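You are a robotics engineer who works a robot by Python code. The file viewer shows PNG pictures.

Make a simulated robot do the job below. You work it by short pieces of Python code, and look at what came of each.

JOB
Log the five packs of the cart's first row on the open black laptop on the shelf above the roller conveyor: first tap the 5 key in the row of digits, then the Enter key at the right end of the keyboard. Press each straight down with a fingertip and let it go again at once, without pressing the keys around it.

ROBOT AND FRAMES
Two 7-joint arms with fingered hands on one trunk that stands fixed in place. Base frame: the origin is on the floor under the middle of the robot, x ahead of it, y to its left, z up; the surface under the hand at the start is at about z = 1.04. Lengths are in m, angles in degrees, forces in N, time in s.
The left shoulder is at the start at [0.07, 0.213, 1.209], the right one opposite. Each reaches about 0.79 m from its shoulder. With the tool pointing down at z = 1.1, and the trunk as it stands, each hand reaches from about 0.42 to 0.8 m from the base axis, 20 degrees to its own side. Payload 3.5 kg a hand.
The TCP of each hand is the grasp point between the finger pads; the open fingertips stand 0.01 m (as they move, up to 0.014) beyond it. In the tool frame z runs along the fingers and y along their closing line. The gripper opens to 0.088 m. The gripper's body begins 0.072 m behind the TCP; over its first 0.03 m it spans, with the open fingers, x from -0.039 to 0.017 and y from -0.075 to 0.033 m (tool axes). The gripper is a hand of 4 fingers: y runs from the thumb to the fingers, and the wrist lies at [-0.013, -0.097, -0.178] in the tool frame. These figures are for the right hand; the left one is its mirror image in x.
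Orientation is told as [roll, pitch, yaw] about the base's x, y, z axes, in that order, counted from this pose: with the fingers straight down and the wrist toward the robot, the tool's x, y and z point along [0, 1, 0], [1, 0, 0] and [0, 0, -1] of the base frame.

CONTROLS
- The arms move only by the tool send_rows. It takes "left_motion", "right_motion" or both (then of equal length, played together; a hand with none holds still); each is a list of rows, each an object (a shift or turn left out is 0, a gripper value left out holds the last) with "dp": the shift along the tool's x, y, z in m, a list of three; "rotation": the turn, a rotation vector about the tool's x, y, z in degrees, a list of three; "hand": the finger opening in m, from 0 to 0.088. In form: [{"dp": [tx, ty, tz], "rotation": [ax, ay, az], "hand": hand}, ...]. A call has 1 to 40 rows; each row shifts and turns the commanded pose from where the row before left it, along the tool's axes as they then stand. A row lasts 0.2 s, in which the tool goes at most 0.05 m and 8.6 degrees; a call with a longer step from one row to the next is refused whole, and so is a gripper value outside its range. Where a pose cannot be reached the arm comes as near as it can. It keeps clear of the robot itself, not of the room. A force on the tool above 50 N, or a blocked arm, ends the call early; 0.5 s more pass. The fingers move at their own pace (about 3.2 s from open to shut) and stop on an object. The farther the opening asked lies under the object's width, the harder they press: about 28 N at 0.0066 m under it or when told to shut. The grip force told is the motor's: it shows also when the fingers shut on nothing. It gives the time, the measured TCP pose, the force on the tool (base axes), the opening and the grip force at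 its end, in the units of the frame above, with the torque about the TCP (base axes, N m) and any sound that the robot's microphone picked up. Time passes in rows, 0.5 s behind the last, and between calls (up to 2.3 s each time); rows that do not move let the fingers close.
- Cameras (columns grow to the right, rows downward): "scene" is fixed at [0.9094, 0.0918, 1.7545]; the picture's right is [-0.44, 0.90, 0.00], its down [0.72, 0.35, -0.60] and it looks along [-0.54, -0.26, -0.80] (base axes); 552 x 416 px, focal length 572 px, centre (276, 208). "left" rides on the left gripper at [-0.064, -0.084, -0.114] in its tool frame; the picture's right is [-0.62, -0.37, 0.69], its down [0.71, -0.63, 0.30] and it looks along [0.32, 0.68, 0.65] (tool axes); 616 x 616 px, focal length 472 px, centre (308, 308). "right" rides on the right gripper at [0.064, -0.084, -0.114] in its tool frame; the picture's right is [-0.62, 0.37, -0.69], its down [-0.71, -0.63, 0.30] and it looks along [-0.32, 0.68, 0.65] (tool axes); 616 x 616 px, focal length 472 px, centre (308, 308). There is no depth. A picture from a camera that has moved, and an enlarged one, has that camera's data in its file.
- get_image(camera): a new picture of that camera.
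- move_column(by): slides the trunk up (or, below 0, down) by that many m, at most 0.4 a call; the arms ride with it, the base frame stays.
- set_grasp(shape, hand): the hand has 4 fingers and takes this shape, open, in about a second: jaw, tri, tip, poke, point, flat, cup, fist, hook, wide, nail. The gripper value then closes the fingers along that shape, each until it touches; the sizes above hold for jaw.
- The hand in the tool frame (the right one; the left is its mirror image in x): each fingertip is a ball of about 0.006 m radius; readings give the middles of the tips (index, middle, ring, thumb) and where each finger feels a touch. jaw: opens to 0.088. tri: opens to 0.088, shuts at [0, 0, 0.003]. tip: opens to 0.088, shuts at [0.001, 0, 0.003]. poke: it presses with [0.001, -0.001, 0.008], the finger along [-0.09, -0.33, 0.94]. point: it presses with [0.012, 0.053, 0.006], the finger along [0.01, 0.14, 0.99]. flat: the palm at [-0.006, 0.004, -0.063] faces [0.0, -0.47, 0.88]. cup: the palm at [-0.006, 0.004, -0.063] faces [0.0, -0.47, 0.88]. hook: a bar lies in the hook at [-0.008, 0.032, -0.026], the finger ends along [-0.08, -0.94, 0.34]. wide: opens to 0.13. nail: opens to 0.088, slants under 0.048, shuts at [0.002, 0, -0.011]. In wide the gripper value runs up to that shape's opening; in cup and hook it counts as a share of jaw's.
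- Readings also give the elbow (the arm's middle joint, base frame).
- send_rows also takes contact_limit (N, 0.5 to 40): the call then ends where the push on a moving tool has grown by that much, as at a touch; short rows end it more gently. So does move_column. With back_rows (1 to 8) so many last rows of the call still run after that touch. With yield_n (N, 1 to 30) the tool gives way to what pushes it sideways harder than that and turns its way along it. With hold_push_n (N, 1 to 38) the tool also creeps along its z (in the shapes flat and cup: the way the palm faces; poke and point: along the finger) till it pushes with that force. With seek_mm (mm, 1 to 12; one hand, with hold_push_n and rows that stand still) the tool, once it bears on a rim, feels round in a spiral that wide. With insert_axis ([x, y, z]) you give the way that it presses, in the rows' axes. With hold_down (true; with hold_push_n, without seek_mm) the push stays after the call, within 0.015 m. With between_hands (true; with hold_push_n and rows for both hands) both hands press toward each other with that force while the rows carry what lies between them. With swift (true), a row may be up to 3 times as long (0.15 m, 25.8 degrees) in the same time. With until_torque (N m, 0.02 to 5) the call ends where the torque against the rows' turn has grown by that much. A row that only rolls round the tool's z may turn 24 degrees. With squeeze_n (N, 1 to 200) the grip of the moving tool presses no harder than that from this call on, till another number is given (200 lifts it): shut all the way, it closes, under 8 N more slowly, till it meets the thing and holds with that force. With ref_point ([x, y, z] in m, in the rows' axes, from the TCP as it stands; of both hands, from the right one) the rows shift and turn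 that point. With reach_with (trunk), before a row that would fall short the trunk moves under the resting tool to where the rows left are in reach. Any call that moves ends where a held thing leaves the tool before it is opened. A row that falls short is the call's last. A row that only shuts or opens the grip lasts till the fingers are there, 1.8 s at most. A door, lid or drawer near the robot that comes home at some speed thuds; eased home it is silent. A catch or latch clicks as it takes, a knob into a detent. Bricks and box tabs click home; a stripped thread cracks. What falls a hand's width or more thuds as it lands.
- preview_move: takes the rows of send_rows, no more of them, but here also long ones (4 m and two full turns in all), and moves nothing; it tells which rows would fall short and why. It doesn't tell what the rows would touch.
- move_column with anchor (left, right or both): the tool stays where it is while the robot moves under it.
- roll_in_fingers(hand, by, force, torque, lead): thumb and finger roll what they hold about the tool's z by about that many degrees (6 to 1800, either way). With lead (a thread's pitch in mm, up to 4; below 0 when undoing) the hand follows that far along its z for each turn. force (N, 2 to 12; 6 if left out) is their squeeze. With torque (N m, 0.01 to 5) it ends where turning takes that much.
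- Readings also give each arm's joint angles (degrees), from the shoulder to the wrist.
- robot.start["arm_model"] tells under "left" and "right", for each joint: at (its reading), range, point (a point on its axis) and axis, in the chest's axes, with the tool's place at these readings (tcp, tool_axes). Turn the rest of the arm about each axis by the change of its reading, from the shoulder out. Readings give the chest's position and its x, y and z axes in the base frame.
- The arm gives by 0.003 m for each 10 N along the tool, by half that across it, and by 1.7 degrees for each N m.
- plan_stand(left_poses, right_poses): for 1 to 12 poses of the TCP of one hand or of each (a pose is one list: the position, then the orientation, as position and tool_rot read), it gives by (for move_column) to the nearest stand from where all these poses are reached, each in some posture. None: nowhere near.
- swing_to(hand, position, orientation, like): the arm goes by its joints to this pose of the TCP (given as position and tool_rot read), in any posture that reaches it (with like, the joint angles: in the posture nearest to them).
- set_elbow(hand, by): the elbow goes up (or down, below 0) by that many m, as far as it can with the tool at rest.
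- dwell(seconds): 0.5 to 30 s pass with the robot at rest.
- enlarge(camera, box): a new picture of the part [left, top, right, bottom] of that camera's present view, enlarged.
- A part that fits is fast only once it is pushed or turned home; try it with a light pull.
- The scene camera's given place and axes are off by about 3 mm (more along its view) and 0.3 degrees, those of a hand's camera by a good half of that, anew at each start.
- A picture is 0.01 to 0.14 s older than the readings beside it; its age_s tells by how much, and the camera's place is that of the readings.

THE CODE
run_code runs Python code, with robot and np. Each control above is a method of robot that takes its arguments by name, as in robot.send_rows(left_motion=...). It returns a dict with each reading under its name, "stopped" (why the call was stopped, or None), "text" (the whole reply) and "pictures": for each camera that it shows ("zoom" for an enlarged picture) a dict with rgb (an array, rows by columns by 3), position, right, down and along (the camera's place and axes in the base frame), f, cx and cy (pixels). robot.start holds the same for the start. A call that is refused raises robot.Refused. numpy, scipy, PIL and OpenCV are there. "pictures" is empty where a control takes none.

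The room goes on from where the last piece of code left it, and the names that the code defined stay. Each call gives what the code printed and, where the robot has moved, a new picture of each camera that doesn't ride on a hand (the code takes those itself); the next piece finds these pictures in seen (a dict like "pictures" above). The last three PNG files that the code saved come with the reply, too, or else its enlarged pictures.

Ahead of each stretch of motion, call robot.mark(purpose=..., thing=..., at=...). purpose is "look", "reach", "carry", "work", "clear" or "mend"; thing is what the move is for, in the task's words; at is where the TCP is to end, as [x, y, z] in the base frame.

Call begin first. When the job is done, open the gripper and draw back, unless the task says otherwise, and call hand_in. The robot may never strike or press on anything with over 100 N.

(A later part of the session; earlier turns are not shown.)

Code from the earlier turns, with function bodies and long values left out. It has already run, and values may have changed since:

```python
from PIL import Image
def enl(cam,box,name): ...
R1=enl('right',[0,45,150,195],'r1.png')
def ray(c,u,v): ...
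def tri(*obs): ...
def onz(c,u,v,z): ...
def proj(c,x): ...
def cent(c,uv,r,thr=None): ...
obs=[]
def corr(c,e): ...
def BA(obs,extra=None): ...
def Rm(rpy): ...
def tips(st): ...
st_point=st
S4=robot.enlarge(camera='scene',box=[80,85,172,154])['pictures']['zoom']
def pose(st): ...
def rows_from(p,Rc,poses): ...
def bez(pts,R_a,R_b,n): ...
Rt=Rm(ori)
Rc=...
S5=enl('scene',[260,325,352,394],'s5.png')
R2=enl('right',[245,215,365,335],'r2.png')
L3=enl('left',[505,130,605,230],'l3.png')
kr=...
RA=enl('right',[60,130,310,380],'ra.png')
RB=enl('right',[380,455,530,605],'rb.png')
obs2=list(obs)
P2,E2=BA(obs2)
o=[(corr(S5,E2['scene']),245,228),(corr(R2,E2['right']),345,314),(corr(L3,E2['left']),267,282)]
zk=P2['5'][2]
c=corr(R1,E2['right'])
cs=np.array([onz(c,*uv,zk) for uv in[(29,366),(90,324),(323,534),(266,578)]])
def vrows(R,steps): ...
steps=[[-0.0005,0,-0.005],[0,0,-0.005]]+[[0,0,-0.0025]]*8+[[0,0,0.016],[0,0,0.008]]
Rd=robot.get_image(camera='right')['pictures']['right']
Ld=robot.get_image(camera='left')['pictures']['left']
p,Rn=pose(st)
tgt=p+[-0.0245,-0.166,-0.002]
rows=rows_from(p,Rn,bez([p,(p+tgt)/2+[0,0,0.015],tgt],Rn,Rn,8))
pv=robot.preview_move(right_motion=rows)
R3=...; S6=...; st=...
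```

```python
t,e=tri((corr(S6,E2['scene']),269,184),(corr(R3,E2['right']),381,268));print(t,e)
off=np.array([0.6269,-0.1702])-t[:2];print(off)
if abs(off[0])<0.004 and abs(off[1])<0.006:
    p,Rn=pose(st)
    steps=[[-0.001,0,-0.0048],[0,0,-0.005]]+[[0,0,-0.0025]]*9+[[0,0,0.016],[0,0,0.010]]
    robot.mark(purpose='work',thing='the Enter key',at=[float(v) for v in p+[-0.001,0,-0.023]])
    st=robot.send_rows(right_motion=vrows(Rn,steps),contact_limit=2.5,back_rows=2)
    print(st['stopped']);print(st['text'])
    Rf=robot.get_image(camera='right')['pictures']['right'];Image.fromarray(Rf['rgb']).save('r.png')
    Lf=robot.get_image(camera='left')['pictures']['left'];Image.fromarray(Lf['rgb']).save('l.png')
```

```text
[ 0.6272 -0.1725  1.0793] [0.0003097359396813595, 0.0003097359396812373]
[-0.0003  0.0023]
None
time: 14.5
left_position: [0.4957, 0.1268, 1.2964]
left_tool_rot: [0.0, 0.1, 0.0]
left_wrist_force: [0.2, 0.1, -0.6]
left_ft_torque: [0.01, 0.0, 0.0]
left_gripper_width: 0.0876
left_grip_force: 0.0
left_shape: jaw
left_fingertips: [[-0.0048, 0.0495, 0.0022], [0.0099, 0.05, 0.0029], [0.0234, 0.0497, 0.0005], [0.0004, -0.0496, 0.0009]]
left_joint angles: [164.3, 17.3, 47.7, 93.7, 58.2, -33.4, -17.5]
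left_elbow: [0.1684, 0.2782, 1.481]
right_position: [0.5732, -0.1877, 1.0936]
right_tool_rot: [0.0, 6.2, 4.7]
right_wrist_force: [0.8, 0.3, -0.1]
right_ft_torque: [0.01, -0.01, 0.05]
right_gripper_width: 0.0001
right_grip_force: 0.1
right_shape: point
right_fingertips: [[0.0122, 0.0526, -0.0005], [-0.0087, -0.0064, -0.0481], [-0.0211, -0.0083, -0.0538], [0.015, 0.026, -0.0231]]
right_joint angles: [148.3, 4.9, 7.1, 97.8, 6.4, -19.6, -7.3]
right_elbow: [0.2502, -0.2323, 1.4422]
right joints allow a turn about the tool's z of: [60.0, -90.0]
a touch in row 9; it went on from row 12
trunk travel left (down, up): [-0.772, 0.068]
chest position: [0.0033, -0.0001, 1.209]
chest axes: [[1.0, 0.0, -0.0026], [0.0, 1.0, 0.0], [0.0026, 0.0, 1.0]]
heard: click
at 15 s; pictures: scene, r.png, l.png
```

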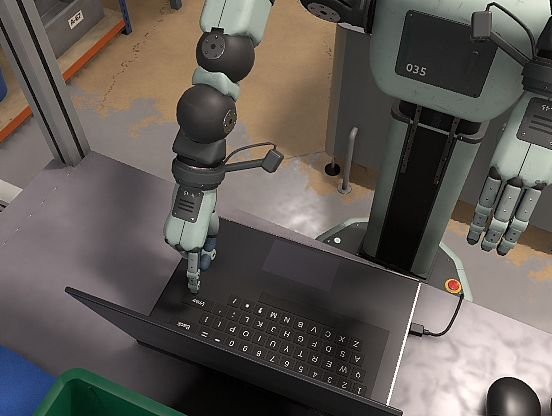

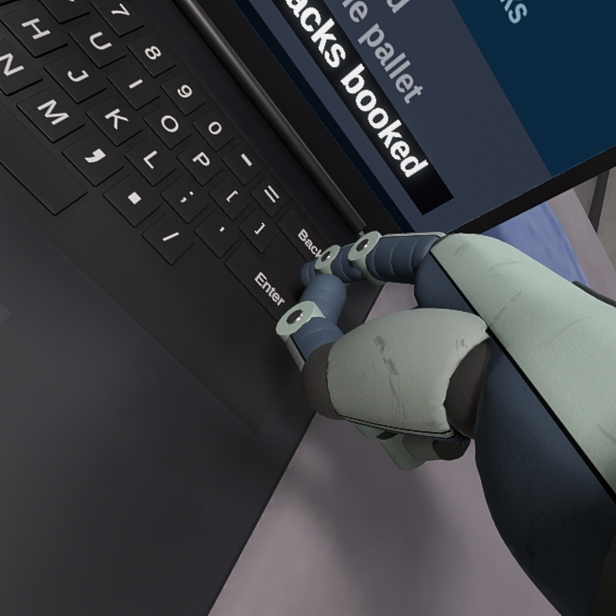

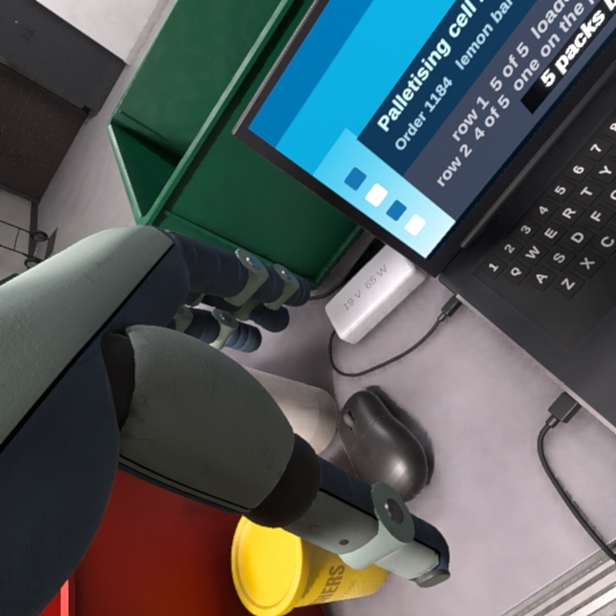

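```python
p,Rn=pose(st)
tgt=np.array([0.51,-0.21,1.22])
rows=rows_from(p,Rn,bez([p,p+[-0.005,0,0.07],tgt],Rn,Rn,7))
pv=robot.preview_move(right_motion=rows);print(pv['text'])
if pv['text'].startswith('every row'):
    robot.mark(purpose='clear',thing='the laptop',at=[float(v) for v in tgt])
    st=robot.send_rows(right_motion=rows);print(st['stopped'])
    if st['stopped'] is None:
        st=robot.set_grasp(shape='jaw',hand='right')
    print(st['text'])
    Rf=robot.get_image(camera='right')['pictures']['right'];Image.fromarray(Rf['rgb']).save('r.png')
    Lf=robot.get_image(camera='left')['pictures']['left'];Image.fromarray(Lf['rgb']).save('l.png')
```

```text
every row is in reach
right fingertips at the last pose, as now bent (base frame): [[0.562, -0.193, 1.214], [0.511, -0.217, 1.267], [0.51, -0.23, 1.273], [0.538, -0.192, 1.239]]
None
time: 17.3
left_position: [0.4962, 0.1266, 1.2961]
left_tool_rot: [0.0, 0.1, 0.0]
left_wrist_force: [0.8, -0.3, 0.3]
left_ft_torque: [-0.01, 0.01, -0.02]
left_gripper_width: 0.0876
left_grip_force: 0.0
left_shape: jaw
left_fingertips: [[-0.0048, 0.0495, 0.0022], [0.0099, 0.05, 0.0029], [0.0234, 0.0497, 0.0005], [0.0004, -0.0496, 0.0009]]
left_joint angles: [164.2, 17.3, 47.7, 93.6, 58.2, -33.4, -17.6]
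left_elbow: [0.1684, 0.2782, 1.481]
right_position: [0.5103, -0.2078, 1.2186]
right_tool_rot: [0.0, 6.2, 4.8]
right_wrist_force: [0.0, -0.7, 0.5]
right_ft_torque: [0.0, -0.04, -0.02]
right_gripper_width: 0.0796
right_grip_force: 0.0
right_shape: jaw
right_fingertips: [[0.0046, 0.048, 0.0032], [-0.0098, 0.0428, 0.0043], [-0.023, 0.0429, 0.0019], [0.0005, -0.0474, 0.0015]]
right_joint angles: [170.0, 7.2, 4.9, 102.7, 7.6, -36.4, -9.6]
right_elbow: [0.1458, -0.2469, 1.494]
trunk travel left (down, up): [-0.772, 0.068]
chest position: [0.0032, -0.0003, 1.209]
chest axes: [[1.0, 0.0, -0.0025], [0.0, 1.0, 0.0001], [0.0025, -0.0001, 1.0]]
at 17 s; pictures: scene, r.png, l.png
```

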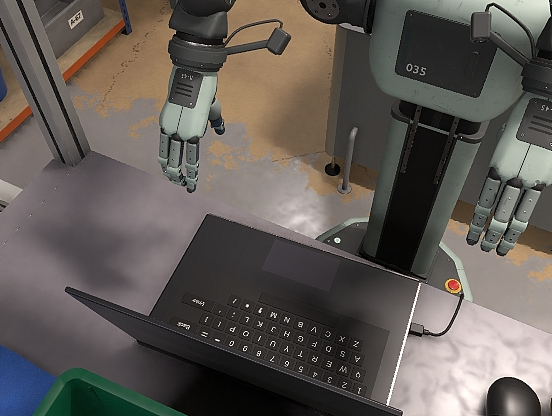

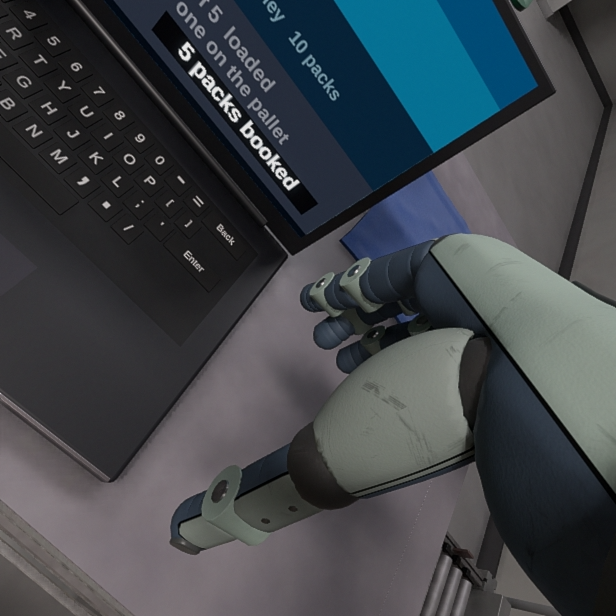

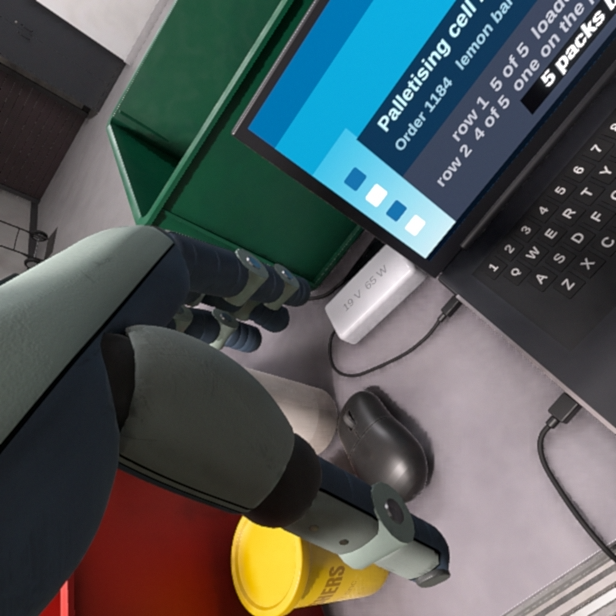

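Request:
hand_in()

```text
Handed in.
```

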